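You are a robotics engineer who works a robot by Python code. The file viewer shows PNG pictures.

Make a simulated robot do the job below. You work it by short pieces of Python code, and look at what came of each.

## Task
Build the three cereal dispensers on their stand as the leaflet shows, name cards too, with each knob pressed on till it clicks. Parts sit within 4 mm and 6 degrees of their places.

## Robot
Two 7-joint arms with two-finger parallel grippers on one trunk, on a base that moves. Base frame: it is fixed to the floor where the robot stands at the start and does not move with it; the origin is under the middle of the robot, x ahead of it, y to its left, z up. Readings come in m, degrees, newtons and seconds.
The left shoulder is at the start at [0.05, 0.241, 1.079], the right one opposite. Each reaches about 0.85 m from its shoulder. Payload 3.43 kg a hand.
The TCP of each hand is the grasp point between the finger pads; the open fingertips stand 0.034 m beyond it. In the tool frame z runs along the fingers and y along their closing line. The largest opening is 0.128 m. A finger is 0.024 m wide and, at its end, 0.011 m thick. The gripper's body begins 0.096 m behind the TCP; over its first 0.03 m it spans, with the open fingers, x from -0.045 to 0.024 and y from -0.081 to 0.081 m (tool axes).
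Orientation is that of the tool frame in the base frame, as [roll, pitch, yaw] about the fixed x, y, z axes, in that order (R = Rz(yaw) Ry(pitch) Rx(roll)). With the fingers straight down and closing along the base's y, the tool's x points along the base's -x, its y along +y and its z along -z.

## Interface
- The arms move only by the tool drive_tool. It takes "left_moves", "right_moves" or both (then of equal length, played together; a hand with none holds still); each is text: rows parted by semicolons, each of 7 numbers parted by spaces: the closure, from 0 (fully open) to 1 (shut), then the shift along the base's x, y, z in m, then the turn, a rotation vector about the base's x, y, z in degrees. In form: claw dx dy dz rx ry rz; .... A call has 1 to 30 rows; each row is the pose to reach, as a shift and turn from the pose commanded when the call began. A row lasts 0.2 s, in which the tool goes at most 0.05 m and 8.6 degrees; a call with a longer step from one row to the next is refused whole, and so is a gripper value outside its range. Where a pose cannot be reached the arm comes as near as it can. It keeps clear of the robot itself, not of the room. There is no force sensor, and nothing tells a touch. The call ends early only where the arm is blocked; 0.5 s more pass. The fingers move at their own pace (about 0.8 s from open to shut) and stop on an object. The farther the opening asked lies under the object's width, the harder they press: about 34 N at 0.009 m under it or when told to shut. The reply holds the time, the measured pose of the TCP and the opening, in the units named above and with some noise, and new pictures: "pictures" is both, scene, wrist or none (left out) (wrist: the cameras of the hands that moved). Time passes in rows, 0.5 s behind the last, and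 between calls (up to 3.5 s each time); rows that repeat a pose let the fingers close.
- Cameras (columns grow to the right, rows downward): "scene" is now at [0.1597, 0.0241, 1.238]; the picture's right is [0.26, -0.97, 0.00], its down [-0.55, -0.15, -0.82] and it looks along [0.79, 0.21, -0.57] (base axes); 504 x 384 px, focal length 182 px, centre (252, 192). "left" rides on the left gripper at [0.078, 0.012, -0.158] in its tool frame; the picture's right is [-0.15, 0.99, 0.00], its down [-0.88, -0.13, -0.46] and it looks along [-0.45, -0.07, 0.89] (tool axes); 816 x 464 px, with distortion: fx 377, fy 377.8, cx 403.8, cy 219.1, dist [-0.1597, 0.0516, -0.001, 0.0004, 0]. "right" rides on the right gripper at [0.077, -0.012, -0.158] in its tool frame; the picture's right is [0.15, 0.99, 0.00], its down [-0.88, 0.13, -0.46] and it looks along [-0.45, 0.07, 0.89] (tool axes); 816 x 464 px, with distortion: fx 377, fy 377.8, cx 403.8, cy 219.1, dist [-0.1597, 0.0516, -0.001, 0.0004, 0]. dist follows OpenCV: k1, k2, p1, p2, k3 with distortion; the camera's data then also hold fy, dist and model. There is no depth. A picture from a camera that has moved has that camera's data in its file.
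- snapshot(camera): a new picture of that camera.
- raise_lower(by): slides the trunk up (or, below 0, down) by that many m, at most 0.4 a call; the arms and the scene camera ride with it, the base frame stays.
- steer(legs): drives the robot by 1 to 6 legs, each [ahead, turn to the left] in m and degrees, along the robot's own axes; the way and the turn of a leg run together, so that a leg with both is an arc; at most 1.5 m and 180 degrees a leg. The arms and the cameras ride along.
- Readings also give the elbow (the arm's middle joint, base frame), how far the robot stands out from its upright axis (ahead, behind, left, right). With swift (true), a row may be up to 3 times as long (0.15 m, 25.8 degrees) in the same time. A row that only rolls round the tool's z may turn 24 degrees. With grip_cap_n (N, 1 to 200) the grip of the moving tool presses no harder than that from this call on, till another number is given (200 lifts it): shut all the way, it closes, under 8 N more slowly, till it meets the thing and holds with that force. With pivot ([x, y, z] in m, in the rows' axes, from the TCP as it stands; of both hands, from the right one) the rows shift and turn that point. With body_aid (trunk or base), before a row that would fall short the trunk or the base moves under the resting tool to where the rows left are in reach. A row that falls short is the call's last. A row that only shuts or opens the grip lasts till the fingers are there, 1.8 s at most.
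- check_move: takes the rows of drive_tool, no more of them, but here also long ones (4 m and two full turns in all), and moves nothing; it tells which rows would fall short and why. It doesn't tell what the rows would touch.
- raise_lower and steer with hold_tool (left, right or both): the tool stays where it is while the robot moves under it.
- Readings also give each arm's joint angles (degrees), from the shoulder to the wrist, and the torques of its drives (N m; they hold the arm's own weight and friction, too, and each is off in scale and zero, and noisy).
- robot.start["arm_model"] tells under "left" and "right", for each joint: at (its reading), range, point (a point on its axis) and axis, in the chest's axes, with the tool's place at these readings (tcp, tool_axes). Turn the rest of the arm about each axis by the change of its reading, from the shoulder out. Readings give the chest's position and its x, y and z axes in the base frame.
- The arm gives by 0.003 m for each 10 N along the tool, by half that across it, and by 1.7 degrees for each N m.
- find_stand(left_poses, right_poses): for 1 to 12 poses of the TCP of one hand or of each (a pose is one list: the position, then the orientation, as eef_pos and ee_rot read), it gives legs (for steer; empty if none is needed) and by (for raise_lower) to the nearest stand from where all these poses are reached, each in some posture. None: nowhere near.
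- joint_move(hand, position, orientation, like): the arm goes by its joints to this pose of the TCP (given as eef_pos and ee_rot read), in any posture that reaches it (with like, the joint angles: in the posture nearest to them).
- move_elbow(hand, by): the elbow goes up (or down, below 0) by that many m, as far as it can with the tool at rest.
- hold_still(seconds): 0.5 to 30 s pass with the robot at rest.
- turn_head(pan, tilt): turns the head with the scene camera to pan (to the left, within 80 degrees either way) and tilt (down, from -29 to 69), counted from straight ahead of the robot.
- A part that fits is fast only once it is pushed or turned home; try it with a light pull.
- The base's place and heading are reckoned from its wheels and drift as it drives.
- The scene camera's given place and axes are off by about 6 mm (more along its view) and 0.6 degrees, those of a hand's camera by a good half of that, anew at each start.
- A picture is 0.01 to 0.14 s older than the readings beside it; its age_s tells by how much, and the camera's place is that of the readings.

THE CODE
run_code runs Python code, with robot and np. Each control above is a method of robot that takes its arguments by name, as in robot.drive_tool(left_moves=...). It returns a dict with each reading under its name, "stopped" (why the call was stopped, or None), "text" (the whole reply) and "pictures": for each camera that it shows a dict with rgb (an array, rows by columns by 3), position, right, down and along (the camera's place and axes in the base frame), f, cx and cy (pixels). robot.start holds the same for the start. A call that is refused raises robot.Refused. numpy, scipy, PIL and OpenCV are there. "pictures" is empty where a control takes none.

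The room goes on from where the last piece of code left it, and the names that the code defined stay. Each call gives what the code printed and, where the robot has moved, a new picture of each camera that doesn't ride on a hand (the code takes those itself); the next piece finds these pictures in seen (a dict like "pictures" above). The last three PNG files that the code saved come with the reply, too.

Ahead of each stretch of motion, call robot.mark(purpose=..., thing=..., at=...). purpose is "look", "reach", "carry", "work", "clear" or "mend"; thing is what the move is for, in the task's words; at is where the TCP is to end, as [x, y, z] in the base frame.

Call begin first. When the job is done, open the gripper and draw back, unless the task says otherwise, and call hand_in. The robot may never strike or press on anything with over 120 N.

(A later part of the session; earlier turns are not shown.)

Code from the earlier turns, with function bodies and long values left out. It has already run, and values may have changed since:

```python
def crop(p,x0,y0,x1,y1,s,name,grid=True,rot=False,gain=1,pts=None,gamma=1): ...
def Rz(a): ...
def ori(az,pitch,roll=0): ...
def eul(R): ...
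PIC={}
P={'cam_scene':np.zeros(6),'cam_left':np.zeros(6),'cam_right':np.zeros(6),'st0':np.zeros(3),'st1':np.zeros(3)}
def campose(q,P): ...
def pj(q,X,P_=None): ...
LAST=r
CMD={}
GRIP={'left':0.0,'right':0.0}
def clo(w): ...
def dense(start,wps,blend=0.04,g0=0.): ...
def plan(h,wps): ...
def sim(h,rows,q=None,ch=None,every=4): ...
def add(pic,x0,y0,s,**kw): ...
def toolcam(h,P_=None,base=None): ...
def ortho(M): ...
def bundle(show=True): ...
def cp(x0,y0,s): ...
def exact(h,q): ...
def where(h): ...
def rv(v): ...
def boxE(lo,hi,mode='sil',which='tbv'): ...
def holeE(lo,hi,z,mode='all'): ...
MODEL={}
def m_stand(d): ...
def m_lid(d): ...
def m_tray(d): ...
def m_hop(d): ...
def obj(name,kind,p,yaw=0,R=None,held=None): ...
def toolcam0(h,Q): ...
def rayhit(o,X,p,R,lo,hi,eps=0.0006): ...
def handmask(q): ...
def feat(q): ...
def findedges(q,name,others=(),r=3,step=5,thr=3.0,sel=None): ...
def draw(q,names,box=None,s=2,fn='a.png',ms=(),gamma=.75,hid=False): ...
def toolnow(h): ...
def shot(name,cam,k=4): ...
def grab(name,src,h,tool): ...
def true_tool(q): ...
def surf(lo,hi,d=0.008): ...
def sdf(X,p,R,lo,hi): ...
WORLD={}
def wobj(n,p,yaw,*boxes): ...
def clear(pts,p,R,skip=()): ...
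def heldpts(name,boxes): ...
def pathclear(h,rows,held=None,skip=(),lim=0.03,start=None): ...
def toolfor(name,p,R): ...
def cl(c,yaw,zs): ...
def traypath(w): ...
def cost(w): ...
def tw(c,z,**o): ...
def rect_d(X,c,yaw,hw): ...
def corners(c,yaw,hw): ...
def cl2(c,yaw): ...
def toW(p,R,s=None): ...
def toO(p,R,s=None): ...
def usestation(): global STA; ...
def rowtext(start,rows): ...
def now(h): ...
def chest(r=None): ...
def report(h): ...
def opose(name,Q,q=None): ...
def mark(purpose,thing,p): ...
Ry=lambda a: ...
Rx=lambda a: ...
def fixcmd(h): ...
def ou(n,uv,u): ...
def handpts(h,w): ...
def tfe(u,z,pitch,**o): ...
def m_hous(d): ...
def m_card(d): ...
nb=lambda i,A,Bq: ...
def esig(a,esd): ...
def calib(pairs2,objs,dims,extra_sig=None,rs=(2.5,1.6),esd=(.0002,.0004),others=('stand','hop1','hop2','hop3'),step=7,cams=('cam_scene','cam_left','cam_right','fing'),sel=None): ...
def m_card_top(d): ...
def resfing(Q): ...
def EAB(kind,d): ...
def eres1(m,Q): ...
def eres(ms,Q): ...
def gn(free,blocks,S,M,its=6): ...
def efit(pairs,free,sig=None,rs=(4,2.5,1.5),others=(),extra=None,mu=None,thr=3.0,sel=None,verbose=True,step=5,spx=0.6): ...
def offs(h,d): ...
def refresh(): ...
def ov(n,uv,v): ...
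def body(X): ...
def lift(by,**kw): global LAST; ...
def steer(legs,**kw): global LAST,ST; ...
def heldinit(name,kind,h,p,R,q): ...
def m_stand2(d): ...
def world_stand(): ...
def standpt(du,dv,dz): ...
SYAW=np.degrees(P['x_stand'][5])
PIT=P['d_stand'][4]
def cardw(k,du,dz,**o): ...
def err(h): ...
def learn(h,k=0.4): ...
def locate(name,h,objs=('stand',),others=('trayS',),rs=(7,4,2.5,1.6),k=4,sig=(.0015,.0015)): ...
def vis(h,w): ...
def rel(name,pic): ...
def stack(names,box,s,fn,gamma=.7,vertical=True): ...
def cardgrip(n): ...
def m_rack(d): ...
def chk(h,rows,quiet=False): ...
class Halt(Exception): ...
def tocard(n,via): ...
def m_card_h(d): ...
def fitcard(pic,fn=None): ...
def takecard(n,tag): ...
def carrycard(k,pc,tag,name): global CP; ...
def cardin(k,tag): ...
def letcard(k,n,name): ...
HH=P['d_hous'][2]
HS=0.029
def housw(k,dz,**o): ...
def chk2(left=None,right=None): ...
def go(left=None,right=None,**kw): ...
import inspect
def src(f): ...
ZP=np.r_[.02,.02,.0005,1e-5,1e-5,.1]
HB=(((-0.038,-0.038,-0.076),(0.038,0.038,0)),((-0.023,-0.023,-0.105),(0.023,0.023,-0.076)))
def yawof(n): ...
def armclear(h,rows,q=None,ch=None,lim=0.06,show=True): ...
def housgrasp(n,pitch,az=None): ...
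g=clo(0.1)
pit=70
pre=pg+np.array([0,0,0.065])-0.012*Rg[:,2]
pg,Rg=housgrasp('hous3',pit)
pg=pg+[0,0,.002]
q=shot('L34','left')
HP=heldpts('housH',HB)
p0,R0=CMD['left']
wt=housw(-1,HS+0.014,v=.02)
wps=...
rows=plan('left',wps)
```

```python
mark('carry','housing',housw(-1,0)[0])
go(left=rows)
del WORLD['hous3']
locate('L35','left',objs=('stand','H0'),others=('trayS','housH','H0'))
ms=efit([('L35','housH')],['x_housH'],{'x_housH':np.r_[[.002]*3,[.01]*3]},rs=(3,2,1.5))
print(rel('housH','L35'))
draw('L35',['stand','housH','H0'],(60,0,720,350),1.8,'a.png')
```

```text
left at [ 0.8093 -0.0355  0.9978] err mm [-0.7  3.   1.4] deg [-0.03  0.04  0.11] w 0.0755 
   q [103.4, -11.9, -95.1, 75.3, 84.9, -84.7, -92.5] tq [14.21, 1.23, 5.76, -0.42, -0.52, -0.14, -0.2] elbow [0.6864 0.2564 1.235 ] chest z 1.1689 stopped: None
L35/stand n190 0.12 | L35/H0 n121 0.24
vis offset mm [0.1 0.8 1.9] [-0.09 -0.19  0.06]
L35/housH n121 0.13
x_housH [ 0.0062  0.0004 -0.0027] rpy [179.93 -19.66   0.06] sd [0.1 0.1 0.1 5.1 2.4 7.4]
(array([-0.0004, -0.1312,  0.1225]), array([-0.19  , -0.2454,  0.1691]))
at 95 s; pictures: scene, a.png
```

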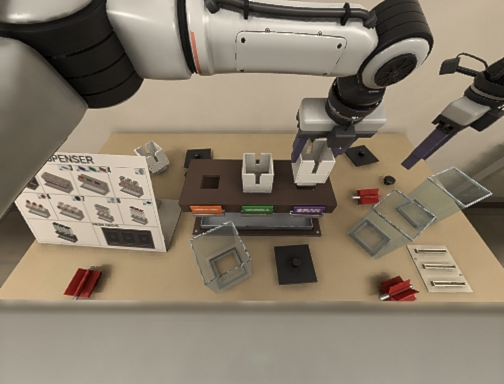

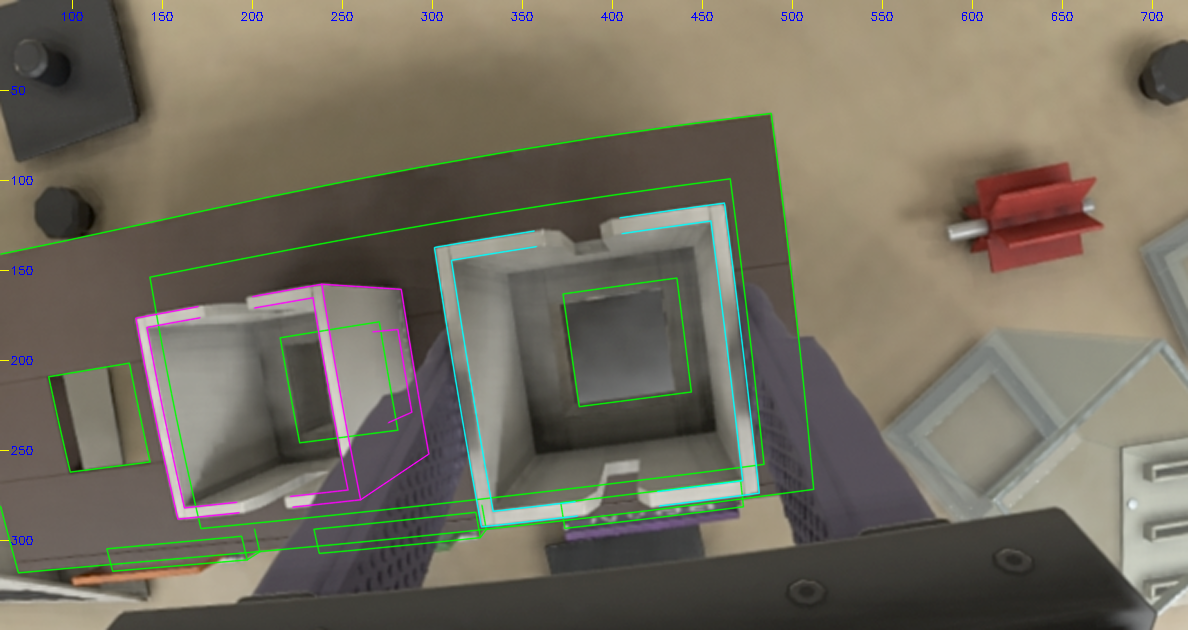

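```python
learn('left',.9)
go(left=plan('left',[vis('left',housw(-1,HS+0.004,v=.007))]))
locate('L36','left',objs=('stand','H0'),others=('trayS','housH','H0'))
print(rel('housH','L36'))
```

```text
left at [ 0.8124 -0.0388  0.9834] err mm [ 2.6  0.4 -1. ] deg [-0.14 -0.04  0.23] w 0.0755 
   q [101.8, -12.8, -96.1, 74.0, 83.9, -83.6, -92.6] tq [14.53, 1.86, 5.51, -0.21, -0.63, 0.0, -0.19] elbow [0.6865 0.2503 1.2274] chest z 1.1688 stopped: None
L36/stand n234 0.13 | L36/H0 n131 0.22
vis offset mm [-0.2  0.   2.1] [-0.14 -0.21  0.05]
(array([ 0.0023, -0.1352,  0.1083]), array([-0.1929, -0.0606,  0.2236]))
at 96 s; pictures: scene
```

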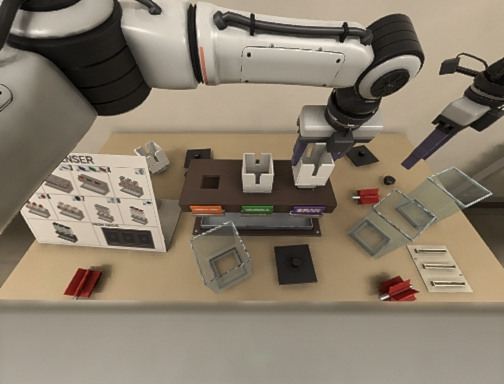

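```python
learn('left',.85)
tq0=np.array(LAST['left_joint torques'])
rows=plan('left',[vis('left',housw(-1,HS+0.001,n=1,b=0)),vis('left',housw(-1,HS-0.005,n=1,b=0)),vis('left',housw(-1,0.0006,n=3))])
print([np.round(r[0],4) for r in rows])
go(left=rows)
print(np.array(LAST['left_joint torques'])-tq0)
locate('L37','left',objs=('stand','H0'),others=('trayS','housH','H0'))
ms=efit([('L37','housH')],['x_housH'],{'x_housH':np.r_[[.002]*3,[.01]*3]},rs=(3,2,1.5))
print(rel('housH','L37'))
draw('L37',['stand','housH','H0'],(60,0,720,350),1.8,'a.png')
```

```text
[array([ 0.8101, -0.0384,  0.9811]), array([ 0.8101, -0.0384,  0.9751]), array([ 0.8101, -0.0384,  0.9673]), array([ 0.8101, -0.0384,  0.9595]), array([ 0.8101, -0.0384,  0.9517])]
left at [ 0.8087 -0.0393  0.9542] err mm [-1.4 -0.8  2.5] deg [ 0.35 -0.27 -0.39] w 0.0755 
   q [99.1, -13.4, -99.3, 74.7, 81.7, -81.0, -91.2] tq [13.19, 1.21, 4.91, 0.16, -0.51, 0.2, -0.16] elbow [0.687  0.2544 1.2139] chest z 1.1702 stopped: None
[-1.34 -0.65 -0.6   0.37  0.12  0.2   0.03]
L37/stand n188 0.13 | L37/H0 n148 0.22
vis offset mm [1.3 0.3 0.5] [-0.2  -0.16  0.2 ]
L37/housH n122 0.16
x_housH [ 0.0062  0.0004 -0.0028] rpy [179.82 -19.62   0.04] sd [0.1 0.1 0.1 5.1 2.4 7.3]
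(array([ 0.0001, -0.1355,  0.0777]), array([ 0.1671, -0.2495, -0.2181]))
at 97 s; pictures: scene, a.png
```

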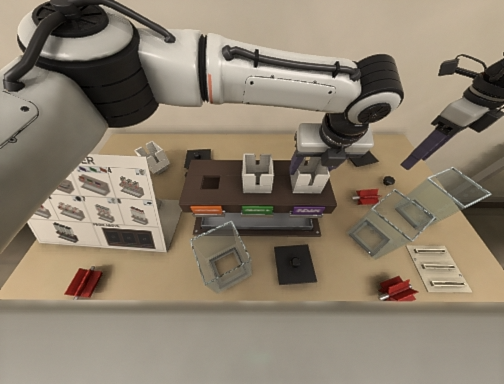

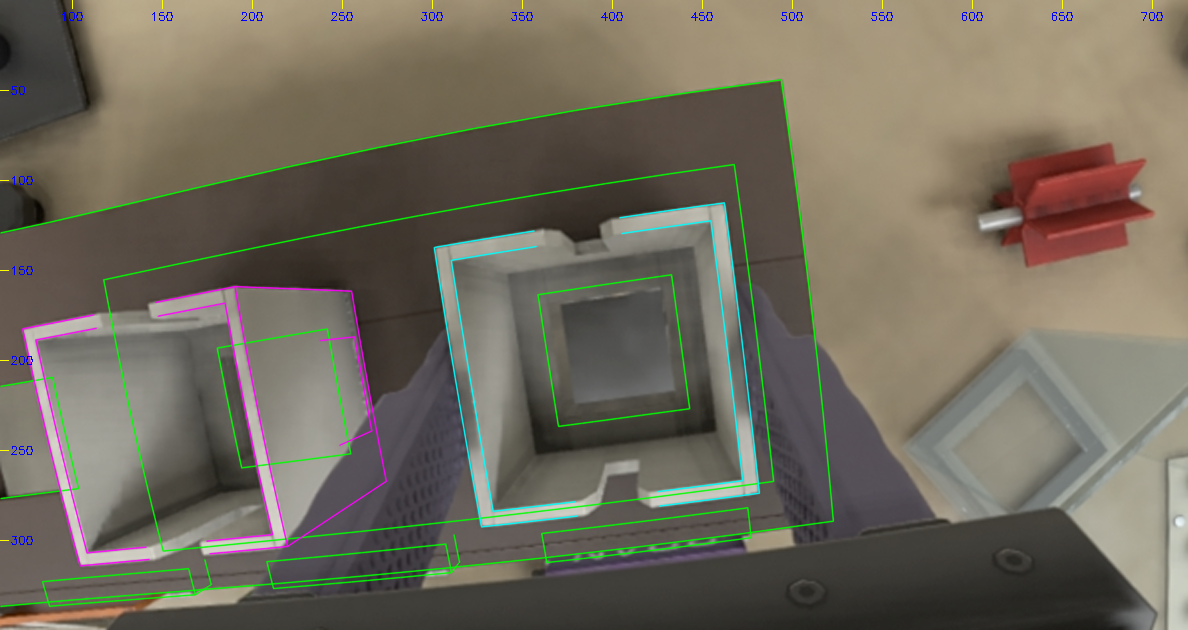

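```python
wobj('H-1',standpt(0,-PIT,HH),SYAW,HB[0]);obj('H-1','hous',standpt(0,-PIT,HH),SYAW)
print(eul(WORLD['leaflet'][1]), WORLD['leaflet'][0]+WORLD['leaflet'][1]@[0.3,0,0])
ms=efit([('L33','hous2'),('S33','hous2'),('S32','hous2')],['x_hous2'],{'x_hous2':ZP},rs=(4,2.5,1.5),step=4)
wobj('hous2',P['x_hous2'][:3],yawof('hous2'),*HB)
pit=70
pg,Rg=housgrasp('hous2',pit);pg=pg+[0,0,.002]
pre=pg+np.array([0,0,0.065])-0.012*Rg[:,2]
p0,R0=CMD['left'];p0=p0+[0,0,-.0012]
rows=dense((p0,R0),[(p0+[0,0,0.085],R0,dict(v=.03,g=g)),(np.array([0.93,0.22,1.04]),ori(20,pit),{}),(np.array([0.995,0.46,0.97]),ori(45,pit),{}),(pre,Rg,dict(v=.035))],g0=g)
r3=dense((pre,Rg),[(pg,Rg,dict(v=.02))],g0=g)
print(len(rows));pathclear('left',rows+r3);q=armclear('left',rows+r3);print(chk2(left=rows+r3))
```

```text
[ -0. -61.  -2.] [0.8054 0.3619 0.9874]
L33/hous2 n91 0.12 | S33/hous2 n38 0.23 | S32/hous2 n38 0.30
x_hous2 [1.0121 0.507  0.8269] rpy [ 0.    0.   48.48] sd [0.1 0.3 0.3 0.  0.  3. ]
19
clear: fing-H-1 11mm@1, fing-hous2 12mm@21, fing-H0 28mm@0
arm left ikerr 0.0 end q [  82.   30. -104.   42.   80.  -64. -113.] elbow [0.67  0.481 1.127] | leaflet 36mm@22
True
at 97 s; pictures: scene
```

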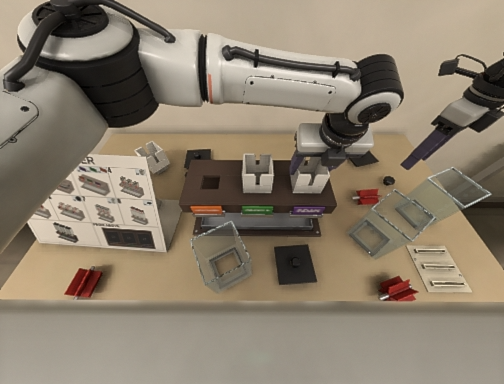

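```python
mark('clear','housing',p0+[0,0,0.085])
go(left=[(p0,R0,GRIP['left']),(p0,R0,g)])
mark('reach','housing',pg)
go(left=rows)
shot('L38','left');shot('S38','scene')
ms=efit([('L38','hous2')],['x_hous2'],{'x_hous2':np.r_[.02,.02,.002,1e-5,1e-5,.1]},rs=(6,4,2.5,1.5),step=4)
draw('L38',['hous2','lid3'],None,1.5,'a.png')
draw('S38',['H0','H-1'],(170,100,350,240),6,'b.png')
```

```text
left at [ 0.8097 -0.0388  0.9508] err mm [-0.4 -0.4  0.2] deg [ 0.11 -0.29 -0.27] w 0.0995 
   q [98.9, -13.3, -99.5, 74.7, 81.5, -80.7, -91.1] tq [13.9, 0.59, 5.16, 0.36, -0.51, -0.13, -0.12] elbow [0.6896 0.2521 1.2141] chest z 1.17 stopped: None
left at [1.0046 0.5006 0.8958] err mm [-1.6  0.2 -1.4] deg [ 0.27 -0.1  -0.43] w 0.0995 
   q [90.5, 34.6, -103.5, 52.2, 79.3, -71.8, -110.9] tq [17.85, 0.2, 4.15, 0.47, -0.53, 0.14, -0.17] elbow [0.6568 0.4994 1.1687] chest z 1.1689 stopped: None
L38/hous2 n138 0.12
x_hous2 [1.0131 0.5072 0.8277] rpy [ 0.    0.   48.45] sd [0.1 0.1 0.2 0.  0.  1.8]
at 102 s; pictures: scene, a.png, b.png
```

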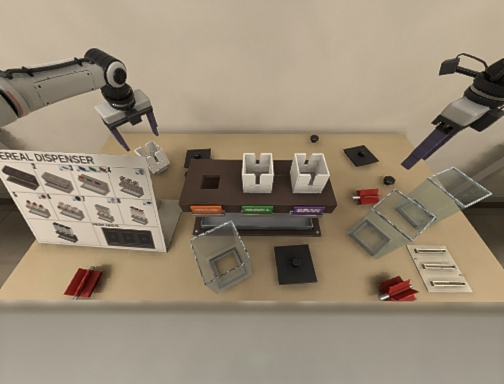

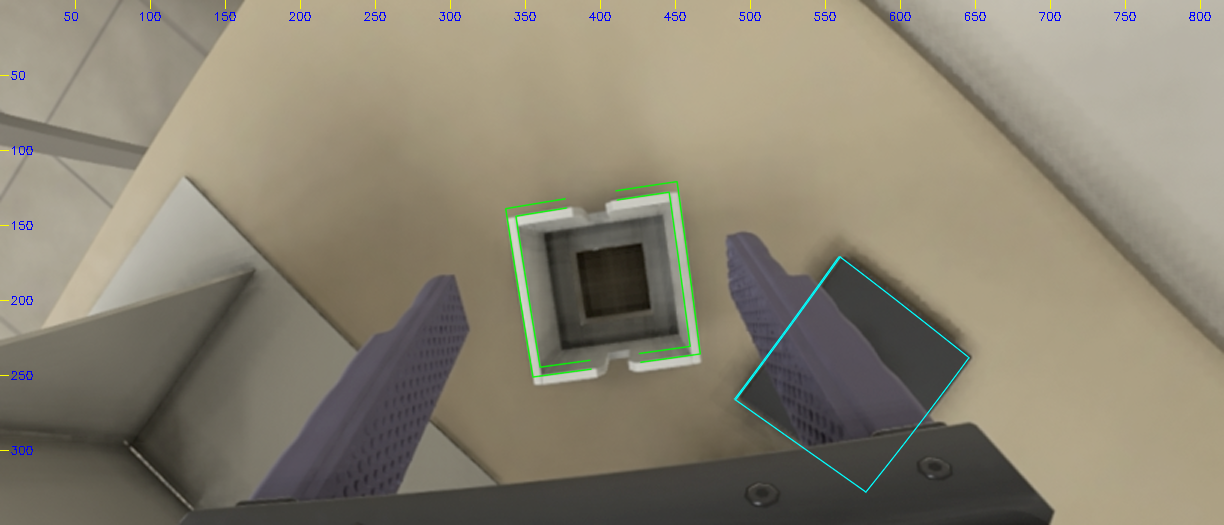

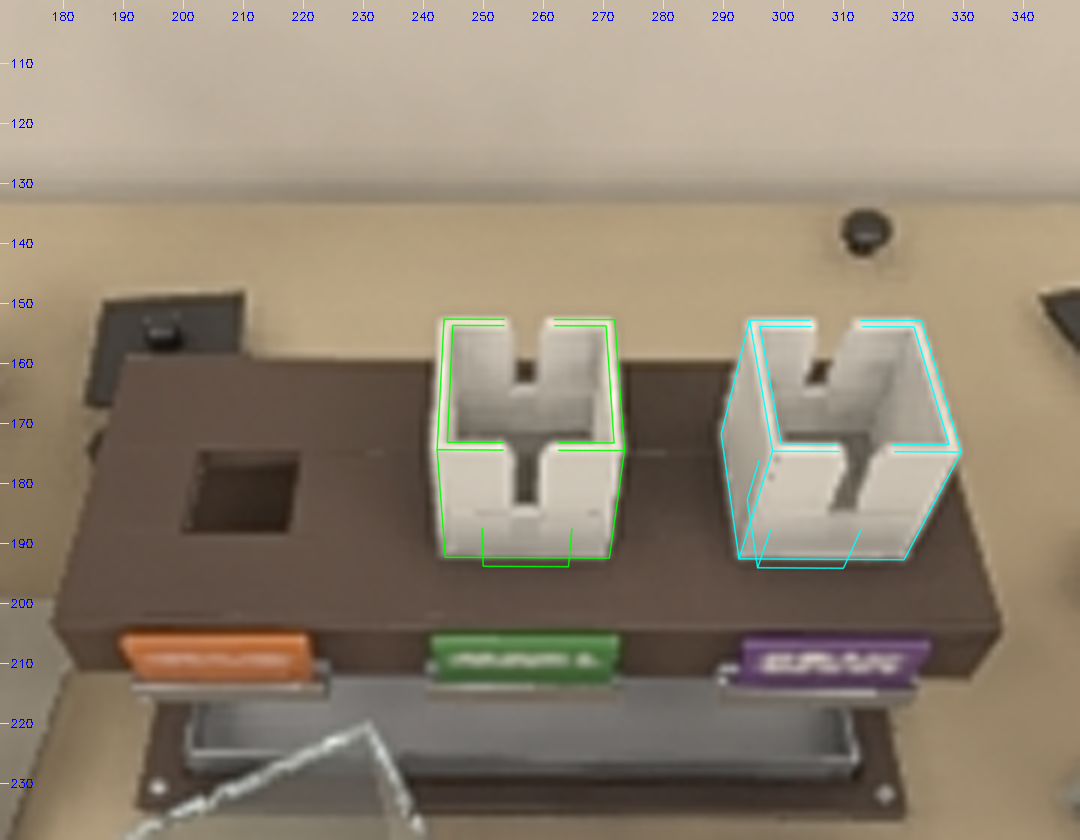

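```python
P['x_hous2'][:3]+=Rz(48.45)@np.array([-.004,0,0])
ms=efit([('L38','hous2')],['x_hous2'],{'x_hous2':np.r_[.02,.02,.002,1e-5,1e-5,.1]},rs=(2.5,1.5),step=4)
draw('L38',['hous2'],(280,90,520,290),4,'b.png')
wobj('hous2',P['x_hous2'][:3],yawof('hous2'),*HB)
learn('left',.4)
pg,Rg=housgrasp('hous2',pit);pg=pg+[0,0,.002]
rows=plan('left',[(pg+[0,0,.035],Rg,dict(v=.022)),(pg,Rg,dict(v=.018,g=clo(0.095)))])
pathclear('left',rows);armclear('left',rows)
assert len(ms[0]['ii'])>160
go(left=rows)
assert np.linalg.norm(err('left')[0])<.004
go(left=[(*CMD['left'],clo(0.06))])
q=shot('L39','left')
heldinit('housH','hous','left',P['x_hous2'][:3],rv(P['x_hous2'][3:]),q)
ms=efit([('L39','housH')],['x_housH'],{'x_housH':np.r_[[.003]*3,[.03]*3]},rs=(4,2.5,1.5))
print(opose('housH',P,q)[0],eul(opose('housH',P,q)[1]))
draw('L39',['housH'],(200,0,620,350),2.5,'a.png')
HP=heldpts('housH',HB)
p0,R0=CMD['left']
wt=housw(1,HS+0.010,v=.016)
wps=[(p0+[0,0,.08],R0,dict(v=.032)),(np.array([0.97,0.37,1.005]),ori(30,pit),{}),(np.array([0.89,0.26,1.025]),ori(8,pit),{}),(wt[0]+[0.008,0,0.02],wt[1],dict(v=.035)),wt]
rows=plan('left',wps);print(len(rows))
pathclear('left',rows,(HP,0.0757),skip=('hous2',),lim=.05);armclear('left',rows);print(chk2(left=rows))
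```

```text
L38/hous2 n176 0.14
x_hous2 [1.0104 0.5042 0.8277] rpy [ 0.    0.   48.44] sd [0.  0.  0.2 0.  0.  1.5]
clear: fing-hous2 9mm@3
arm left ikerr 0.0 end q [  82.   30. -104.   44.   79.  -64. -112.] elbow [0.669 0.484 1.128] | leaflet 36mm@3
left at [1.0079 0.4977 0.8226] err mm [ 0.6 -2.9  0.9] deg [ 0.2  -0.01 -0.02] w 0.0946 
   q [82.8, 29.9, -105.1, 44.2, 79.4, -64.2, -111.1] tq [18.2, 0.55, 3.25, 0.29, -0.46, 0.04, -0.14] elbow [0.6689 0.4796 1.13  ] chest z 1.169 stopped: None
left at [1.0065 0.4978 0.8226] err mm [-0.8 -2.8  0.9] deg [ 0.27  0.06 -0.05] w 0.0757 
   q [82.9, 30.1, -105.1, 44.3, 79.4, -64.3, -111.0] tq [17.81, 0.53, 3.53, 0.22, -0.35, 0.01, -0.19] elbow [0.6689 0.4796 1.13  ] chest z 1.169 stopped: None
L39/housH n124 0.14
x_housH [ 0.0082  0.0001 -0.0013] rpy [179.67 -20.5   -0.07] sd [ 0.1  0.1  0.1  5.8  2.6 10.9]
[1.0114 0.5031 0.8267] [-0.1291  0.3412 48.4566]
14
clear: held-stand 10mm@13, held-table 14mm@0, fing-H0 47mm@13
arm left ikerr 0.0 end q [ 106.   37.  -99.  117.   81.  -82. -100.] elbow [0.643 0.518 1.235] | 
True
at 105 s; pictures: scene, b.png, a.png
```

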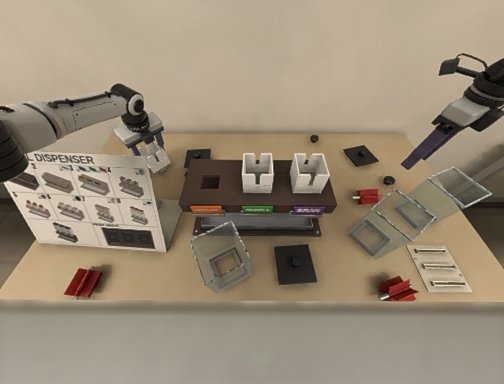

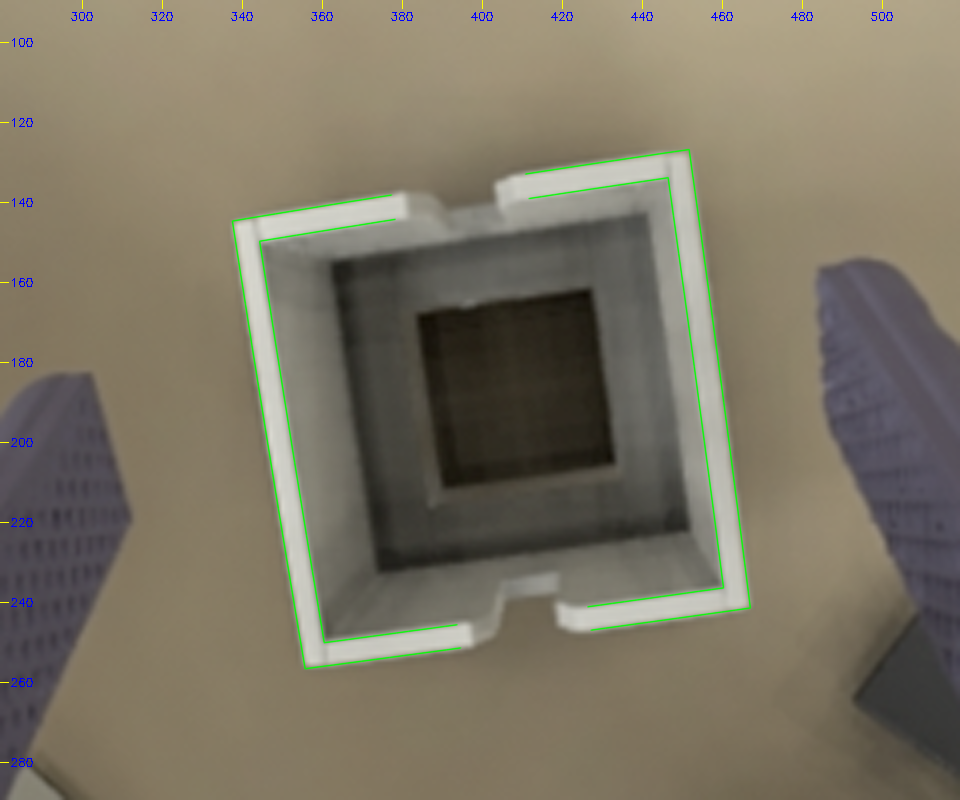

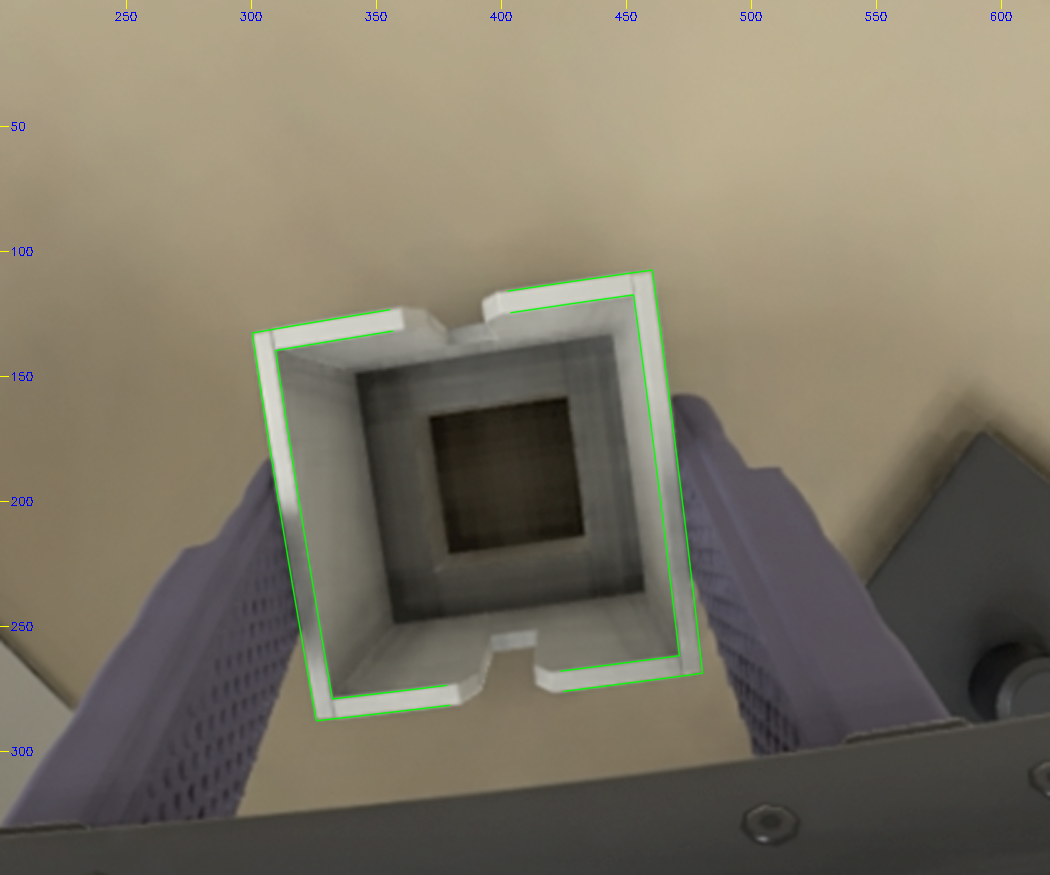

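```python
wps=[(p0+[0,0,.08],R0,dict(v=.032)),(np.array([0.975,0.37,1.012]),ori(30,pit),{}),(np.array([0.89,0.26,1.03]),ori(8,pit),{}),(wt[0]+[0.004,0,0.02],wt[1],dict(v=.035)),wt]
rows=plan('left',wps)
mark('carry','housing',housw(1,0)[0])
go(left=rows)
del WORLD['hous2']
locate('L40','left',objs=('stand','H0'),others=('trayS','housH','H0','H-1'))
ms=efit([('L40','housH')],['x_housH'],{'x_housH':np.r_[[.002]*3,[.01]*3]},rs=(3,2,1.5))
print(rel('housH','L40'))
draw('L40',['stand','housH','H0'],(60,0,816,350),1.6,'a.png')
```

```text
left at [0.8079 0.2293 0.9912] err mm [ 0.6 -1.9 -1.6] deg [ 0.15  0.12 -0.07] w 0.0757 
   q [104.9, 37.2, -98.9, 117.1, 80.4, -81.4, -99.8] tq [13.16, -0.27, 5.74, -0.5, -0.61, 0.08, -0.22] elbow [0.6402 0.5151 1.2353] chest z 1.1725 stopped: None
L40/stand n176 0.16 | L40/H0 n153 0.20
vis offset mm [ 0.8 -0.5  1.3] [ 0.04 -0.12  0.1 ]
L40/housH n123 0.16
x_housH [ 0.0083  0.0004 -0.0018] rpy [179.82 -20.22  -0.01] sd [0.1 0.1 0.1 5.1 2.4 7.6]
(array([0.0013, 0.1323, 0.1153]), array([ 0.3585, -0.2751, -0.028 ]))
at 108 s; pictures: scene, a.png
```

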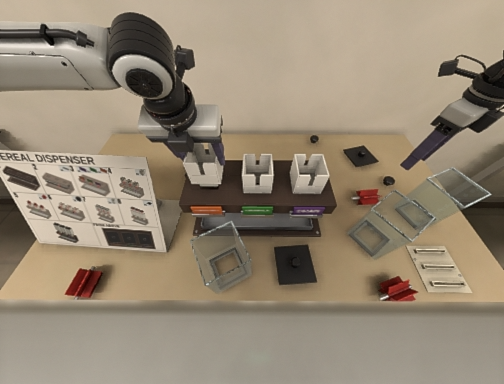

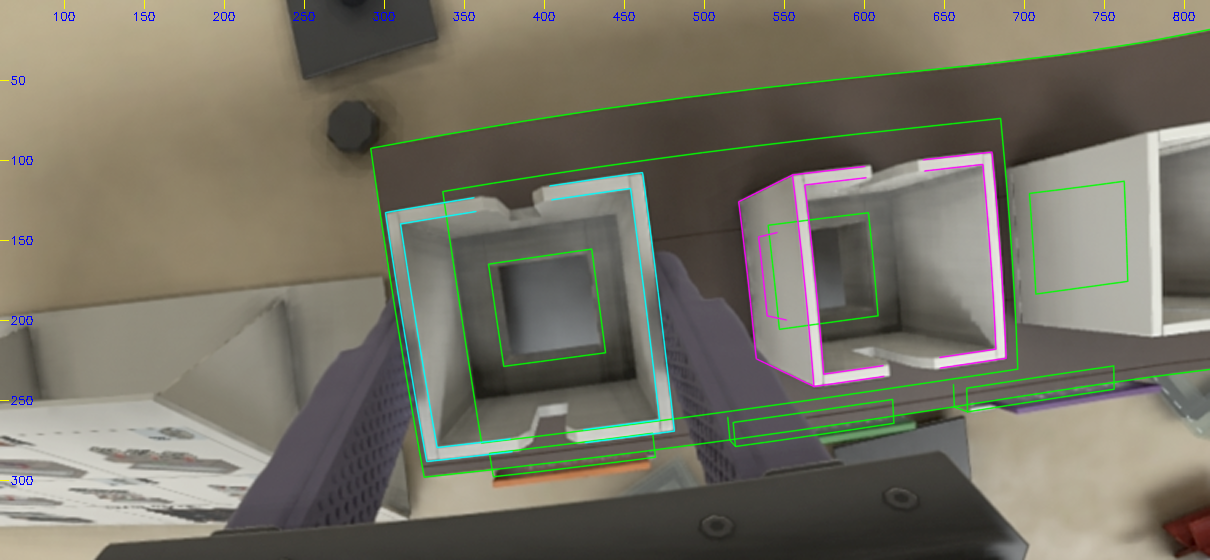

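```python
learn('left',.6)
go(left=plan('left',[vis('left',housw(1,HS+0.004,n=1,b=0)),vis('left',housw(1,HS-0.002,n=1))]))
locate('L41','left',objs=('stand','H0'),others=('trayS','housH','H0','H-1'))
r,a=rel('housH','L41');print(r,a)
assert abs(r[0])<.0017 and abs(r[1]-PIT)<.0017 and r[2]<HH+HS+.001
learn('left',.4)
tq0=np.array(LAST['left_joint torques'])
go(left=plan('left',[vis('left',housw(1,0.0002,n=3))]))
print(np.array(LAST['left_joint torques'])-tq0)
locate('L42','left',objs=('stand','H0'),others=('trayS','housH','H0','H-1'))
ms=efit([('L42','housH')],['x_housH'],{'x_housH':np.r_[[.002]*3,[.01]*3]},rs=(3,2,1.5))
print(rel('housH','L42'))
draw('L42',['stand','housH','H0'],(60,0,816,350),1.6,'a.png')
```

```text
left at [0.8077 0.2327 0.9821] err mm [1.2 0.8 3.1] deg [-0.08 -0.19  0.06] w 0.0757 
   q [103.6, 38.1, -99.5, 117.7, 78.9, -80.3, -99.5] tq [12.34, -1.07, 4.86, 0.21, -0.78, -0.01, -0.18] elbow [0.643  0.5192 1.2287] chest z 1.1721 stopped: None
L41/stand n185 0.17 | L41/H0 n169 0.20
vis offset mm [-0.3 -0.9  0.1] [ 0.   -0.16  0.1 ]
[0.0001 0.1353 0.1049] [-0.1188 -0.2319  0.0616]
left at [0.8067 0.2326 0.9529] err mm [-0.9  0.2 -0.6] deg [-0.12 -0.21 -0.03] w 0.0757 
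   q [100.6, 37.9, -101.5, 118.2, 74.7, -78.3, -98.0] tq [12.75, -1.13, 4.9, 0.61, -0.53, -0.1, -0.2] elbow [0.6446 0.5166 1.2152] chest z 1.1721 stopped: None
[ 0.41 -0.06  0.04  0.4   0.25 -0.09 -0.02]
L42/stand n199 0.14 | L42/H0 n199 0.26
vis offset mm [ 0.3 -1.3  1. ] [ 0.01 -0.2   0.13]
L42/housH n123 0.13
x_housH [ 0.0084  0.0004 -0.0017] rpy [179.8  -20.11  -0.05] sd [0.1 0.1 0.1 5.1 2.4 7.6]
(array([-0.0002,  0.1348,  0.0767]), array([-0.1534, -0.3608,  0.0424]))
at 110 s; pictures: scene, a.png
```

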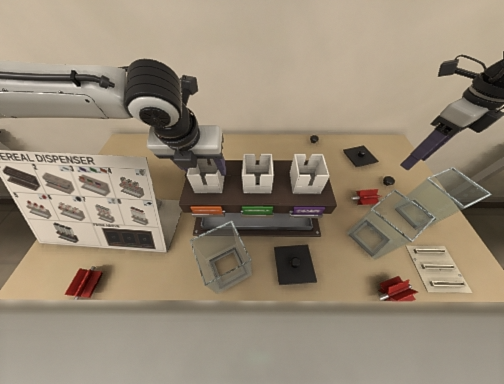

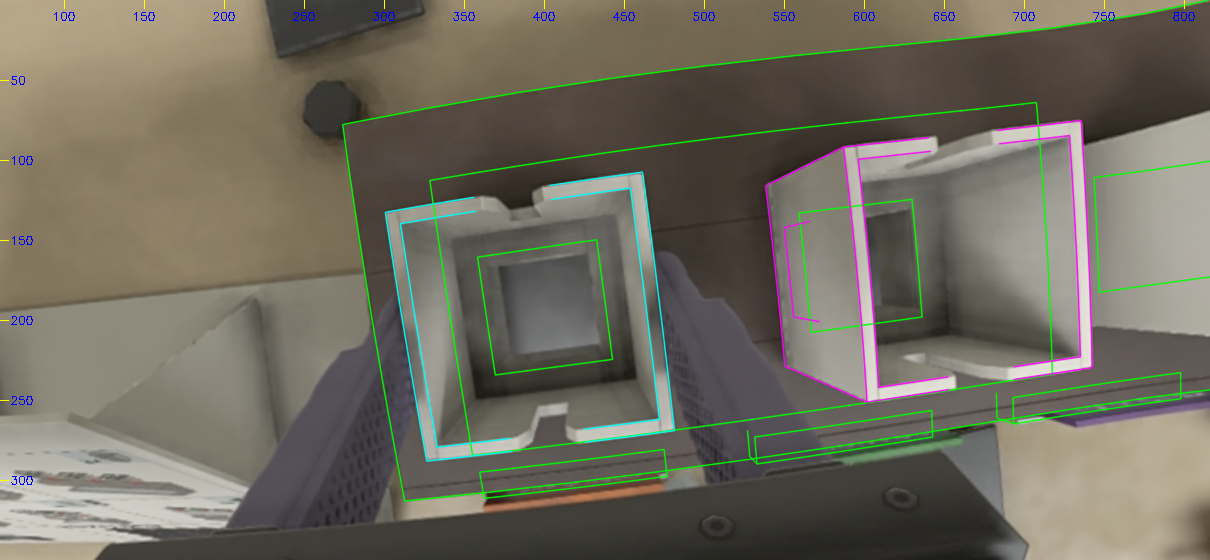

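```python
wobj('H1',standpt(0,PIT,HH),SYAW,HB[0]);obj('H1','hous',standpt(0,PIT,HH),SYAW)
shot('R42','right',6)
crop(PIC['R42'],320,40,440,150,8,'a.png',gamma=.8)
crop(PIC['L37'],590,65,710,165,8,'b.png',gamma=.8)
# which stored pictures see the leaflet best
for n,q in PIC.items():
    o,Rcam=campose(q,P);X=np.array([0.73,0.62,0.85]);c=(X-o)@Rcam
    if c[2]>0.05:
        uv=pj(q,X)[0]
        if 0<uv[0]<q['rgb'].shape[1] and 0<uv[1]<330: print(n,np.round(uv),'dist %.2f'%np.linalg.norm(X-o),np.round(o,2))
```

```text
S0 [105. 186.] dist 0.93 [ 0.16 -0.01  1.24]
L0 [790. 202.] dist 0.75 [0.35 0.15 1.3 ]
S1 [  7. 136.] dist 0.95 [ 0.14 -0.03  1.2 ]
S2 [ 57. 159.] dist 0.74 [0.38 0.07 1.2 ]
L2 [666. 158.] dist 0.58 [0.55 0.29 1.3 ]
S6 [ 56. 158.] dist 0.74 [0.38 0.07 1.2 ]
S8 [ 56. 158.] dist 0.73 [0.39 0.07 1.2 ]
L8 [665. 158.] dist 0.58 [0.55 0.29 1.3 ]
L9 [645. 266.] dist 0.66 [0.37 0.29 1.3 ]
S9 [ 91. 121.] dist 0.84 [0.21 0.07 1.21]
S10 [ 90. 121.] dist 0.83 [0.21 0.07 1.21]
L10 [646. 267.] dist 0.66 [0.38 0.29 1.3 ]
S11 [ 89. 120.] dist 0.83 [0.21 0.07 1.2 ]
L11 [646. 267.] dist 0.66 [0.38 0.29 1.3 ]
L12 [646. 267.] dist 0.66 [0.38 0.29 1.3 ]
L13 [646. 267.] dist 0.66 [0.38 0.29 1.3 ]
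S13 [ 89. 120.] dist 0.83 [0.21 0.07 1.2 ]
L14 [814.  17.] dist 0.50 [0.45 0.39 1.19]
S14 [ 90. 121.] dist 0.84 [0.21 0.07 1.21]
S18 [ 92. 124.] dist 0.84 [0.21 0.07 1.22]
S19 [ 71. 213.] dist 0.73 [0.49 0.11 1.3 ]
S21 [ 71. 213.] dist 0.73 [0.49 0.1  1.3 ]
S27 [ 70. 212.] dist 0.72 [0.49 0.11 1.3 ]
S31 [ 69. 211.] dist 0.72 [0.49 0.11 1.29]
S32 [ 69. 211.] dist 0.72 [0.49 0.11 1.29]
S33 [ 69. 212.] dist 0.72 [0.49 0.11 1.3 ]
S38 [ 69. 212.] dist 0.72 [0.49 0.11 1.3 ]
L40 [ 59. 321.] dist 0.53 [0.83 0.21 1.17]
L41 [ 47. 324.] dist 0.52 [0.82 0.22 1.16]
at 110 s; pictures: a.png, b.png
```

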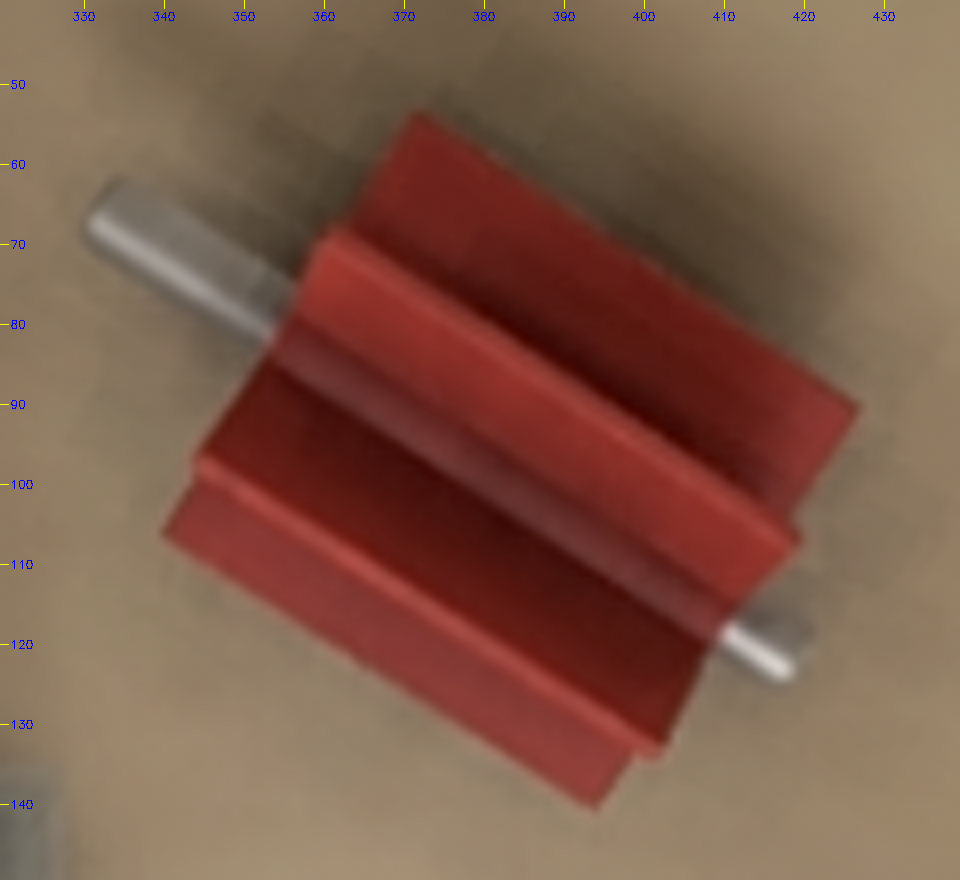

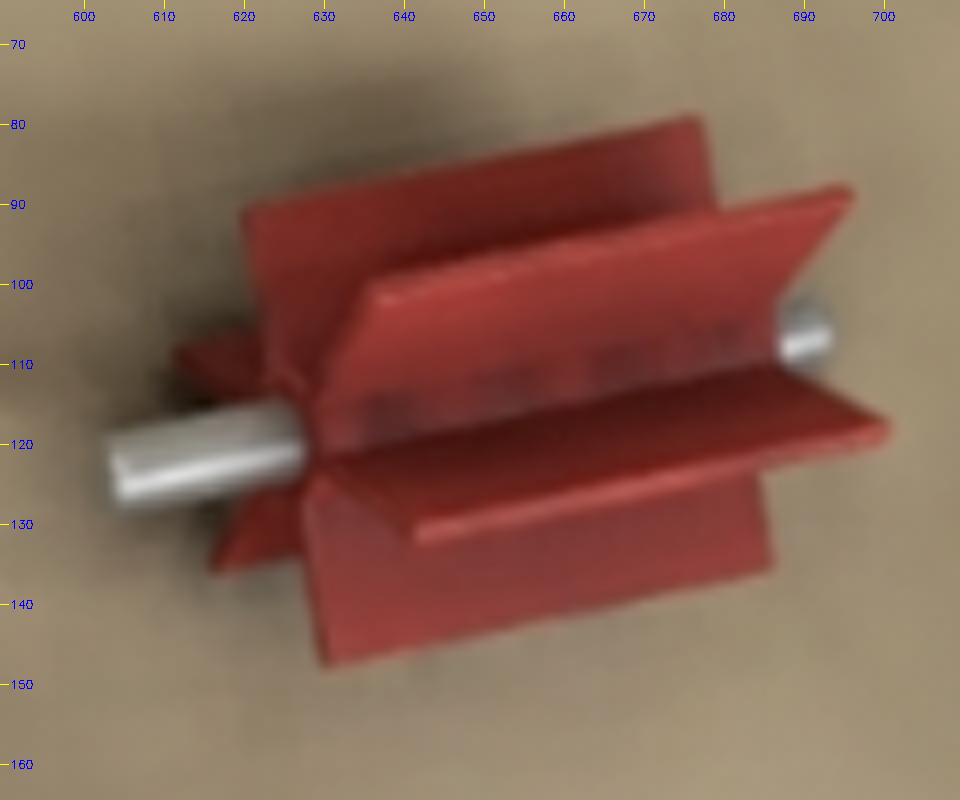

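```python
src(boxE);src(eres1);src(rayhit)
s=inspect.getsource(findedges).replace("for lo,hi in O2: ok&=~rayhit(o,X,p2,R2_,lo,hi,0.0006 if nm==name else -0.003)","for ob in O2: ok&=~rayhit(o,X,p2,R2_@ob[2] if len(ob)>2 else R2_,ob[0],ob[1],0.0006 if nm==name else -0.003)")
exec(s)
def cylE(r,x0,x1,n=24,ends=(True,True),ph=0.):
    "prism along x, silhouettes only"
    E=[];a=np.arange(n)*2*np.pi/n+ph;ex=np.array([1.,0,0]);d=lambda t:np.array([0,np.cos(t),np.sin(t)])
    for t in a:
        E.append((x0*ex+r*d(t),x1*ex+r*d(t),d(t-np.pi/n),d(t+np.pi/n),'sil'))
        t2=t+2*np.pi/n
        if ends[0]: E.append((x0*ex+r*d(t),x0*ex+r*d(t2),d(t+np.pi/n),-ex,'sil'))
        if ends[1]: E.append((x1*ex+r*d(t),x1*ex+r*d(t2),d(t+np.pi/n),ex,'sil'))
    return E
def m_pad(d):
    r,L,t,rs,xl,xs=d;E=[];O=[]
    for k in range(6):
        M=Rx(60*k)
        for A,Bq,n1,n2,m in boxE((-L,.009,-t),(L,r,t),'sil'):
            if max(A[1],Bq[1])<.0095: continue
            E.append((M@A,M@Bq,M@n1,M@n2,m))
        O.append(((-L,0,-t),(L,r,t),M))
    E+=cylE(rs,-xl,-L-.002,12,(True,False))+cylE(rs,L+.001,xs,12,(False,True))
    O.append(((-xl,-rs*.7,-rs*.7),(xs,rs*.7,rs*.7)))
    return E,O
MODEL['pad']=m_pad;P['d_pad']=np.array([.031,.031,.0015,.005,.058,.040])
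def padinit(n,l,s_):
    l=np.array(l);s_=np.array(s_);d=(s_-l)/np.linalg.norm(s_-l);obj(n,'pad',np.r_[l+d*.058,.7505],np.degrees(np.arctan2(d[1],d[0])))
padinit('pad3',(0.851,-0.244),(0.859,-0.343));padinit('pad2',(0.542,-0.220),(0.572,-0.316))
draw('R42',['pad3'],(320,40,440,150),8,'a.png');draw('L37',['pad3'],(590,65,710,165),8,'b.png')
```

```text
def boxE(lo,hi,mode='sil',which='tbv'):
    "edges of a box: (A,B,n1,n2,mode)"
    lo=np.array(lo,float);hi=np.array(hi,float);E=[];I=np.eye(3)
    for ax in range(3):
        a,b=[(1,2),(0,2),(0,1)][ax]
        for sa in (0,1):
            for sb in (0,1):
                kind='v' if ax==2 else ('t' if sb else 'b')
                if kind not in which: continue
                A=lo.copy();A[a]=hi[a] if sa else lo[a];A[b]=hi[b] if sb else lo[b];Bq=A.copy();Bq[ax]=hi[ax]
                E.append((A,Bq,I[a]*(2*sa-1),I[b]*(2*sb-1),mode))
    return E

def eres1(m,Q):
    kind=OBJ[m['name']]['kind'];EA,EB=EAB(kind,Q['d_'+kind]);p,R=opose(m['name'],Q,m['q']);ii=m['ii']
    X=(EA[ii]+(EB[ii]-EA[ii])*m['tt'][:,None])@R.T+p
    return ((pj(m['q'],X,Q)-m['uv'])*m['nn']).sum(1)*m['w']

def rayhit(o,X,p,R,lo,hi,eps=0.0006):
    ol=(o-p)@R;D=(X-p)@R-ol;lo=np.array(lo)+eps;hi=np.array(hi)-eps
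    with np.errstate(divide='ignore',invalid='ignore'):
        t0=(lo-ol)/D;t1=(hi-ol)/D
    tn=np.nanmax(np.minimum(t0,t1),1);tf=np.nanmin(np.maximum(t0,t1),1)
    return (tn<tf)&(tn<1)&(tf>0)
at 110 s; pictures: a.png, b.png
```

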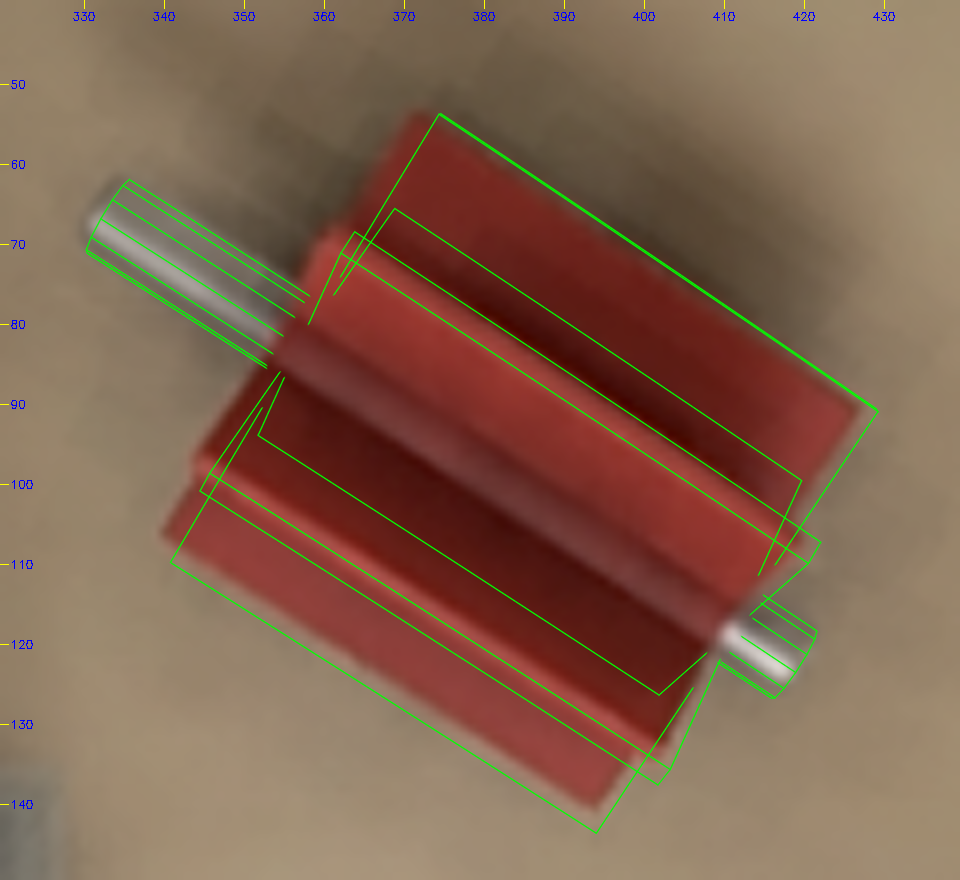

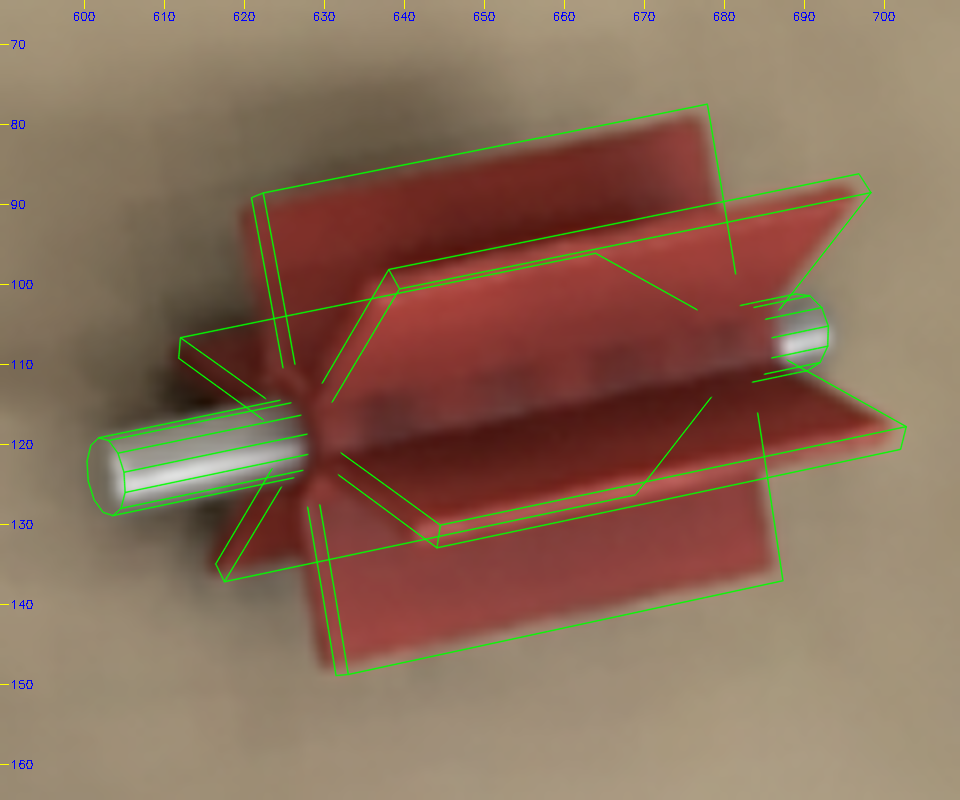

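```python
P['x_pad3'][:2]+=[0,.0015]
pp=['R42','R31','L35','L36','L37','L31','L32']
for a in ('R42','R31'): P['e_'+a]=np.zeros(6)
ms=efit([(a,'pad3') for a in pp],['x_pad3','d_pad','e_R42','e_R31'],{'x_pad3':np.r_[.01,.01,.003,.01,.01,.1],'d_pad':np.full(6,.002),'e_R42':np.r_[[.0015]*3,[.002]*3],'e_R31':np.r_[[.0015]*3,[.002]*3]},rs=(3,2,1.5,1.2),step=3)
print(P['e_R42'])
def seenin(X,lim=0.7):
    out=[]
    for n,q in PIC.items():
        o,Rcam=campose(q,P);c=(np.array(X)-o)@Rcam
        if c[2]>0.05 and np.hypot(*c[:2])<1.6*c[2] and np.linalg.norm(X-o)<lim:
            uv=pj(q,X)[0]
            if 5<uv[0]<q['rgb'].shape[1]-5 and 5<uv[1]<q['rgb'].shape[0]-5 and handmask(q)[int(uv[1]),int(uv[0])]==0: out.append((n,int(uv[0]),int(uv[1]),round(float(np.linalg.norm(X-o)),2)))
    return out
print(seenin(P['x_pad2'][:3]));print(seenin([0.56,0.548,0.75],.8));print(seenin([0.94,-0.418,0.74],.6))
draw('R42',['pad3'],(320,40,440,150),8,'a.png');draw('L37',['pad3'],(590,65,710,165),8,'b.png')
```

```text
R42/pad3 n155 0.13 | R31/pad3 n150 0.12 | L35/pad3 n136 0.13 | L36/pad3 n143 0.10 | L37/pad3 n145 0.13 | L31/pad3 n81 0.13 | L32/pad3 n74 0.23
x_pad3 [ 0.8558 -0.3016  0.7482] rpy [  0.25  -0.15 -85.16] sd [0.  0.2 0.3 3.1 3.3 1.3]
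d_pad [0.0298 0.0317 0.0014 0.0051 0.0576 0.0417] sd [0.1 0.1 0.1 0.1 0.3 0.3]
[ 0.0013  0.0011 -0.0007 -0.0006  0.0006  0.0001]
[('S0', 344, 249, 0.68), ('R0', 408, 226, 0.61), ('S1', 299, 157, 0.67), ('S2', 391, 239, 0.6), ('R2', 295, 10, 0.56), ('S6', 392, 239, 0.6), ('S8', 392, 239, 0.6), ('S9', 367, 186, 0.67), ('R10', 391, 143, 0.27), ('S10', 367, 186, 0.67), ('S11', 368, 185, 0.67), ('S13', 368, 185, 0.67), ('S14', 367, 186, 0.67), ('R15', 177, 152, 0.3), ('R15b', 178, 151, 0.3), ('R16', 127, 174, 0.25), ('R17', 127, 174, 0.25), ('R18', 282, 84, 0.41), ('S18', 365, 188, 0.68), ('S19', 395, 289, 0.67), ('R20', 793, 363, 0.64), ('R21', 809, 376, 0.64), ('S21', 395, 289, 0.67), ('R22', 731, 320, 0.65), ('R24a', 141, 245, 0.27), ('R24b', 141, 245, 0.27), ('S27', 397, 289, 0.67), ('L31', 690, 263, 0.63), ('S31', 397, 289, 0.67), ('L32', 706, 280, 0.61), ('S32', 397, 289, 0.67), ('S33', 397, 289, 0.67), ('S38', 397, 289, 0.67)]
[('L0', 696, 93, 0.71), ('S2', 75, 232, 0.68), ('L2', 589, 22, 0.6), ('S6', 75, 232, 0.68), ('S8', 75, 232, 0.68), ('L8', 588, 22, 0.6), ('L9', 584, 144, 0.63), ('S9', 106, 181, 0.75), ('S10', 106, 181, 0.75), ('L10', 584, 144, 0.63), ('S11', 105, 180, 0.74), ('L11', 584, 144, 0.63), ('L12', 584, 144, 0.63), ('L13', 584, 144, 0.63), ('S13', 105, 180, 0.74), ('S14', 106, 181, 0.75), ('S18', 108, 183, 0.75), ('L19', 243, 107, 0.58), ('S19', 91, 285, 0.71), ('R20', 71, 282, 0.49), ('R21', 61, 294, 0.48), ('S21', 91, 285, 0.71), ('R22', 87, 241, 0.54), ('S27', 89, 285, 0.71), ('S31', 89, 285, 0.7), ('S32', 89, 285, 0.7), ('S33', 89, 285, 0.71), ('S38', 89, 285, 0.71)]
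[('R9', 541, 101, 0.49), ('R11', 805, 46, 0.48), ('R14', 694, 22, 0.57), ('R19', 450, 25, 0.51), ('R31', 525, 105, 0.41), ('L35', 712, 39, 0.58), ('L36', 719, 37, 0.57), ('L37', 746, 21, 0.55), ('R42', 524, 104, 0.41)]
at 110 s; pictures: a.png, b.png
```

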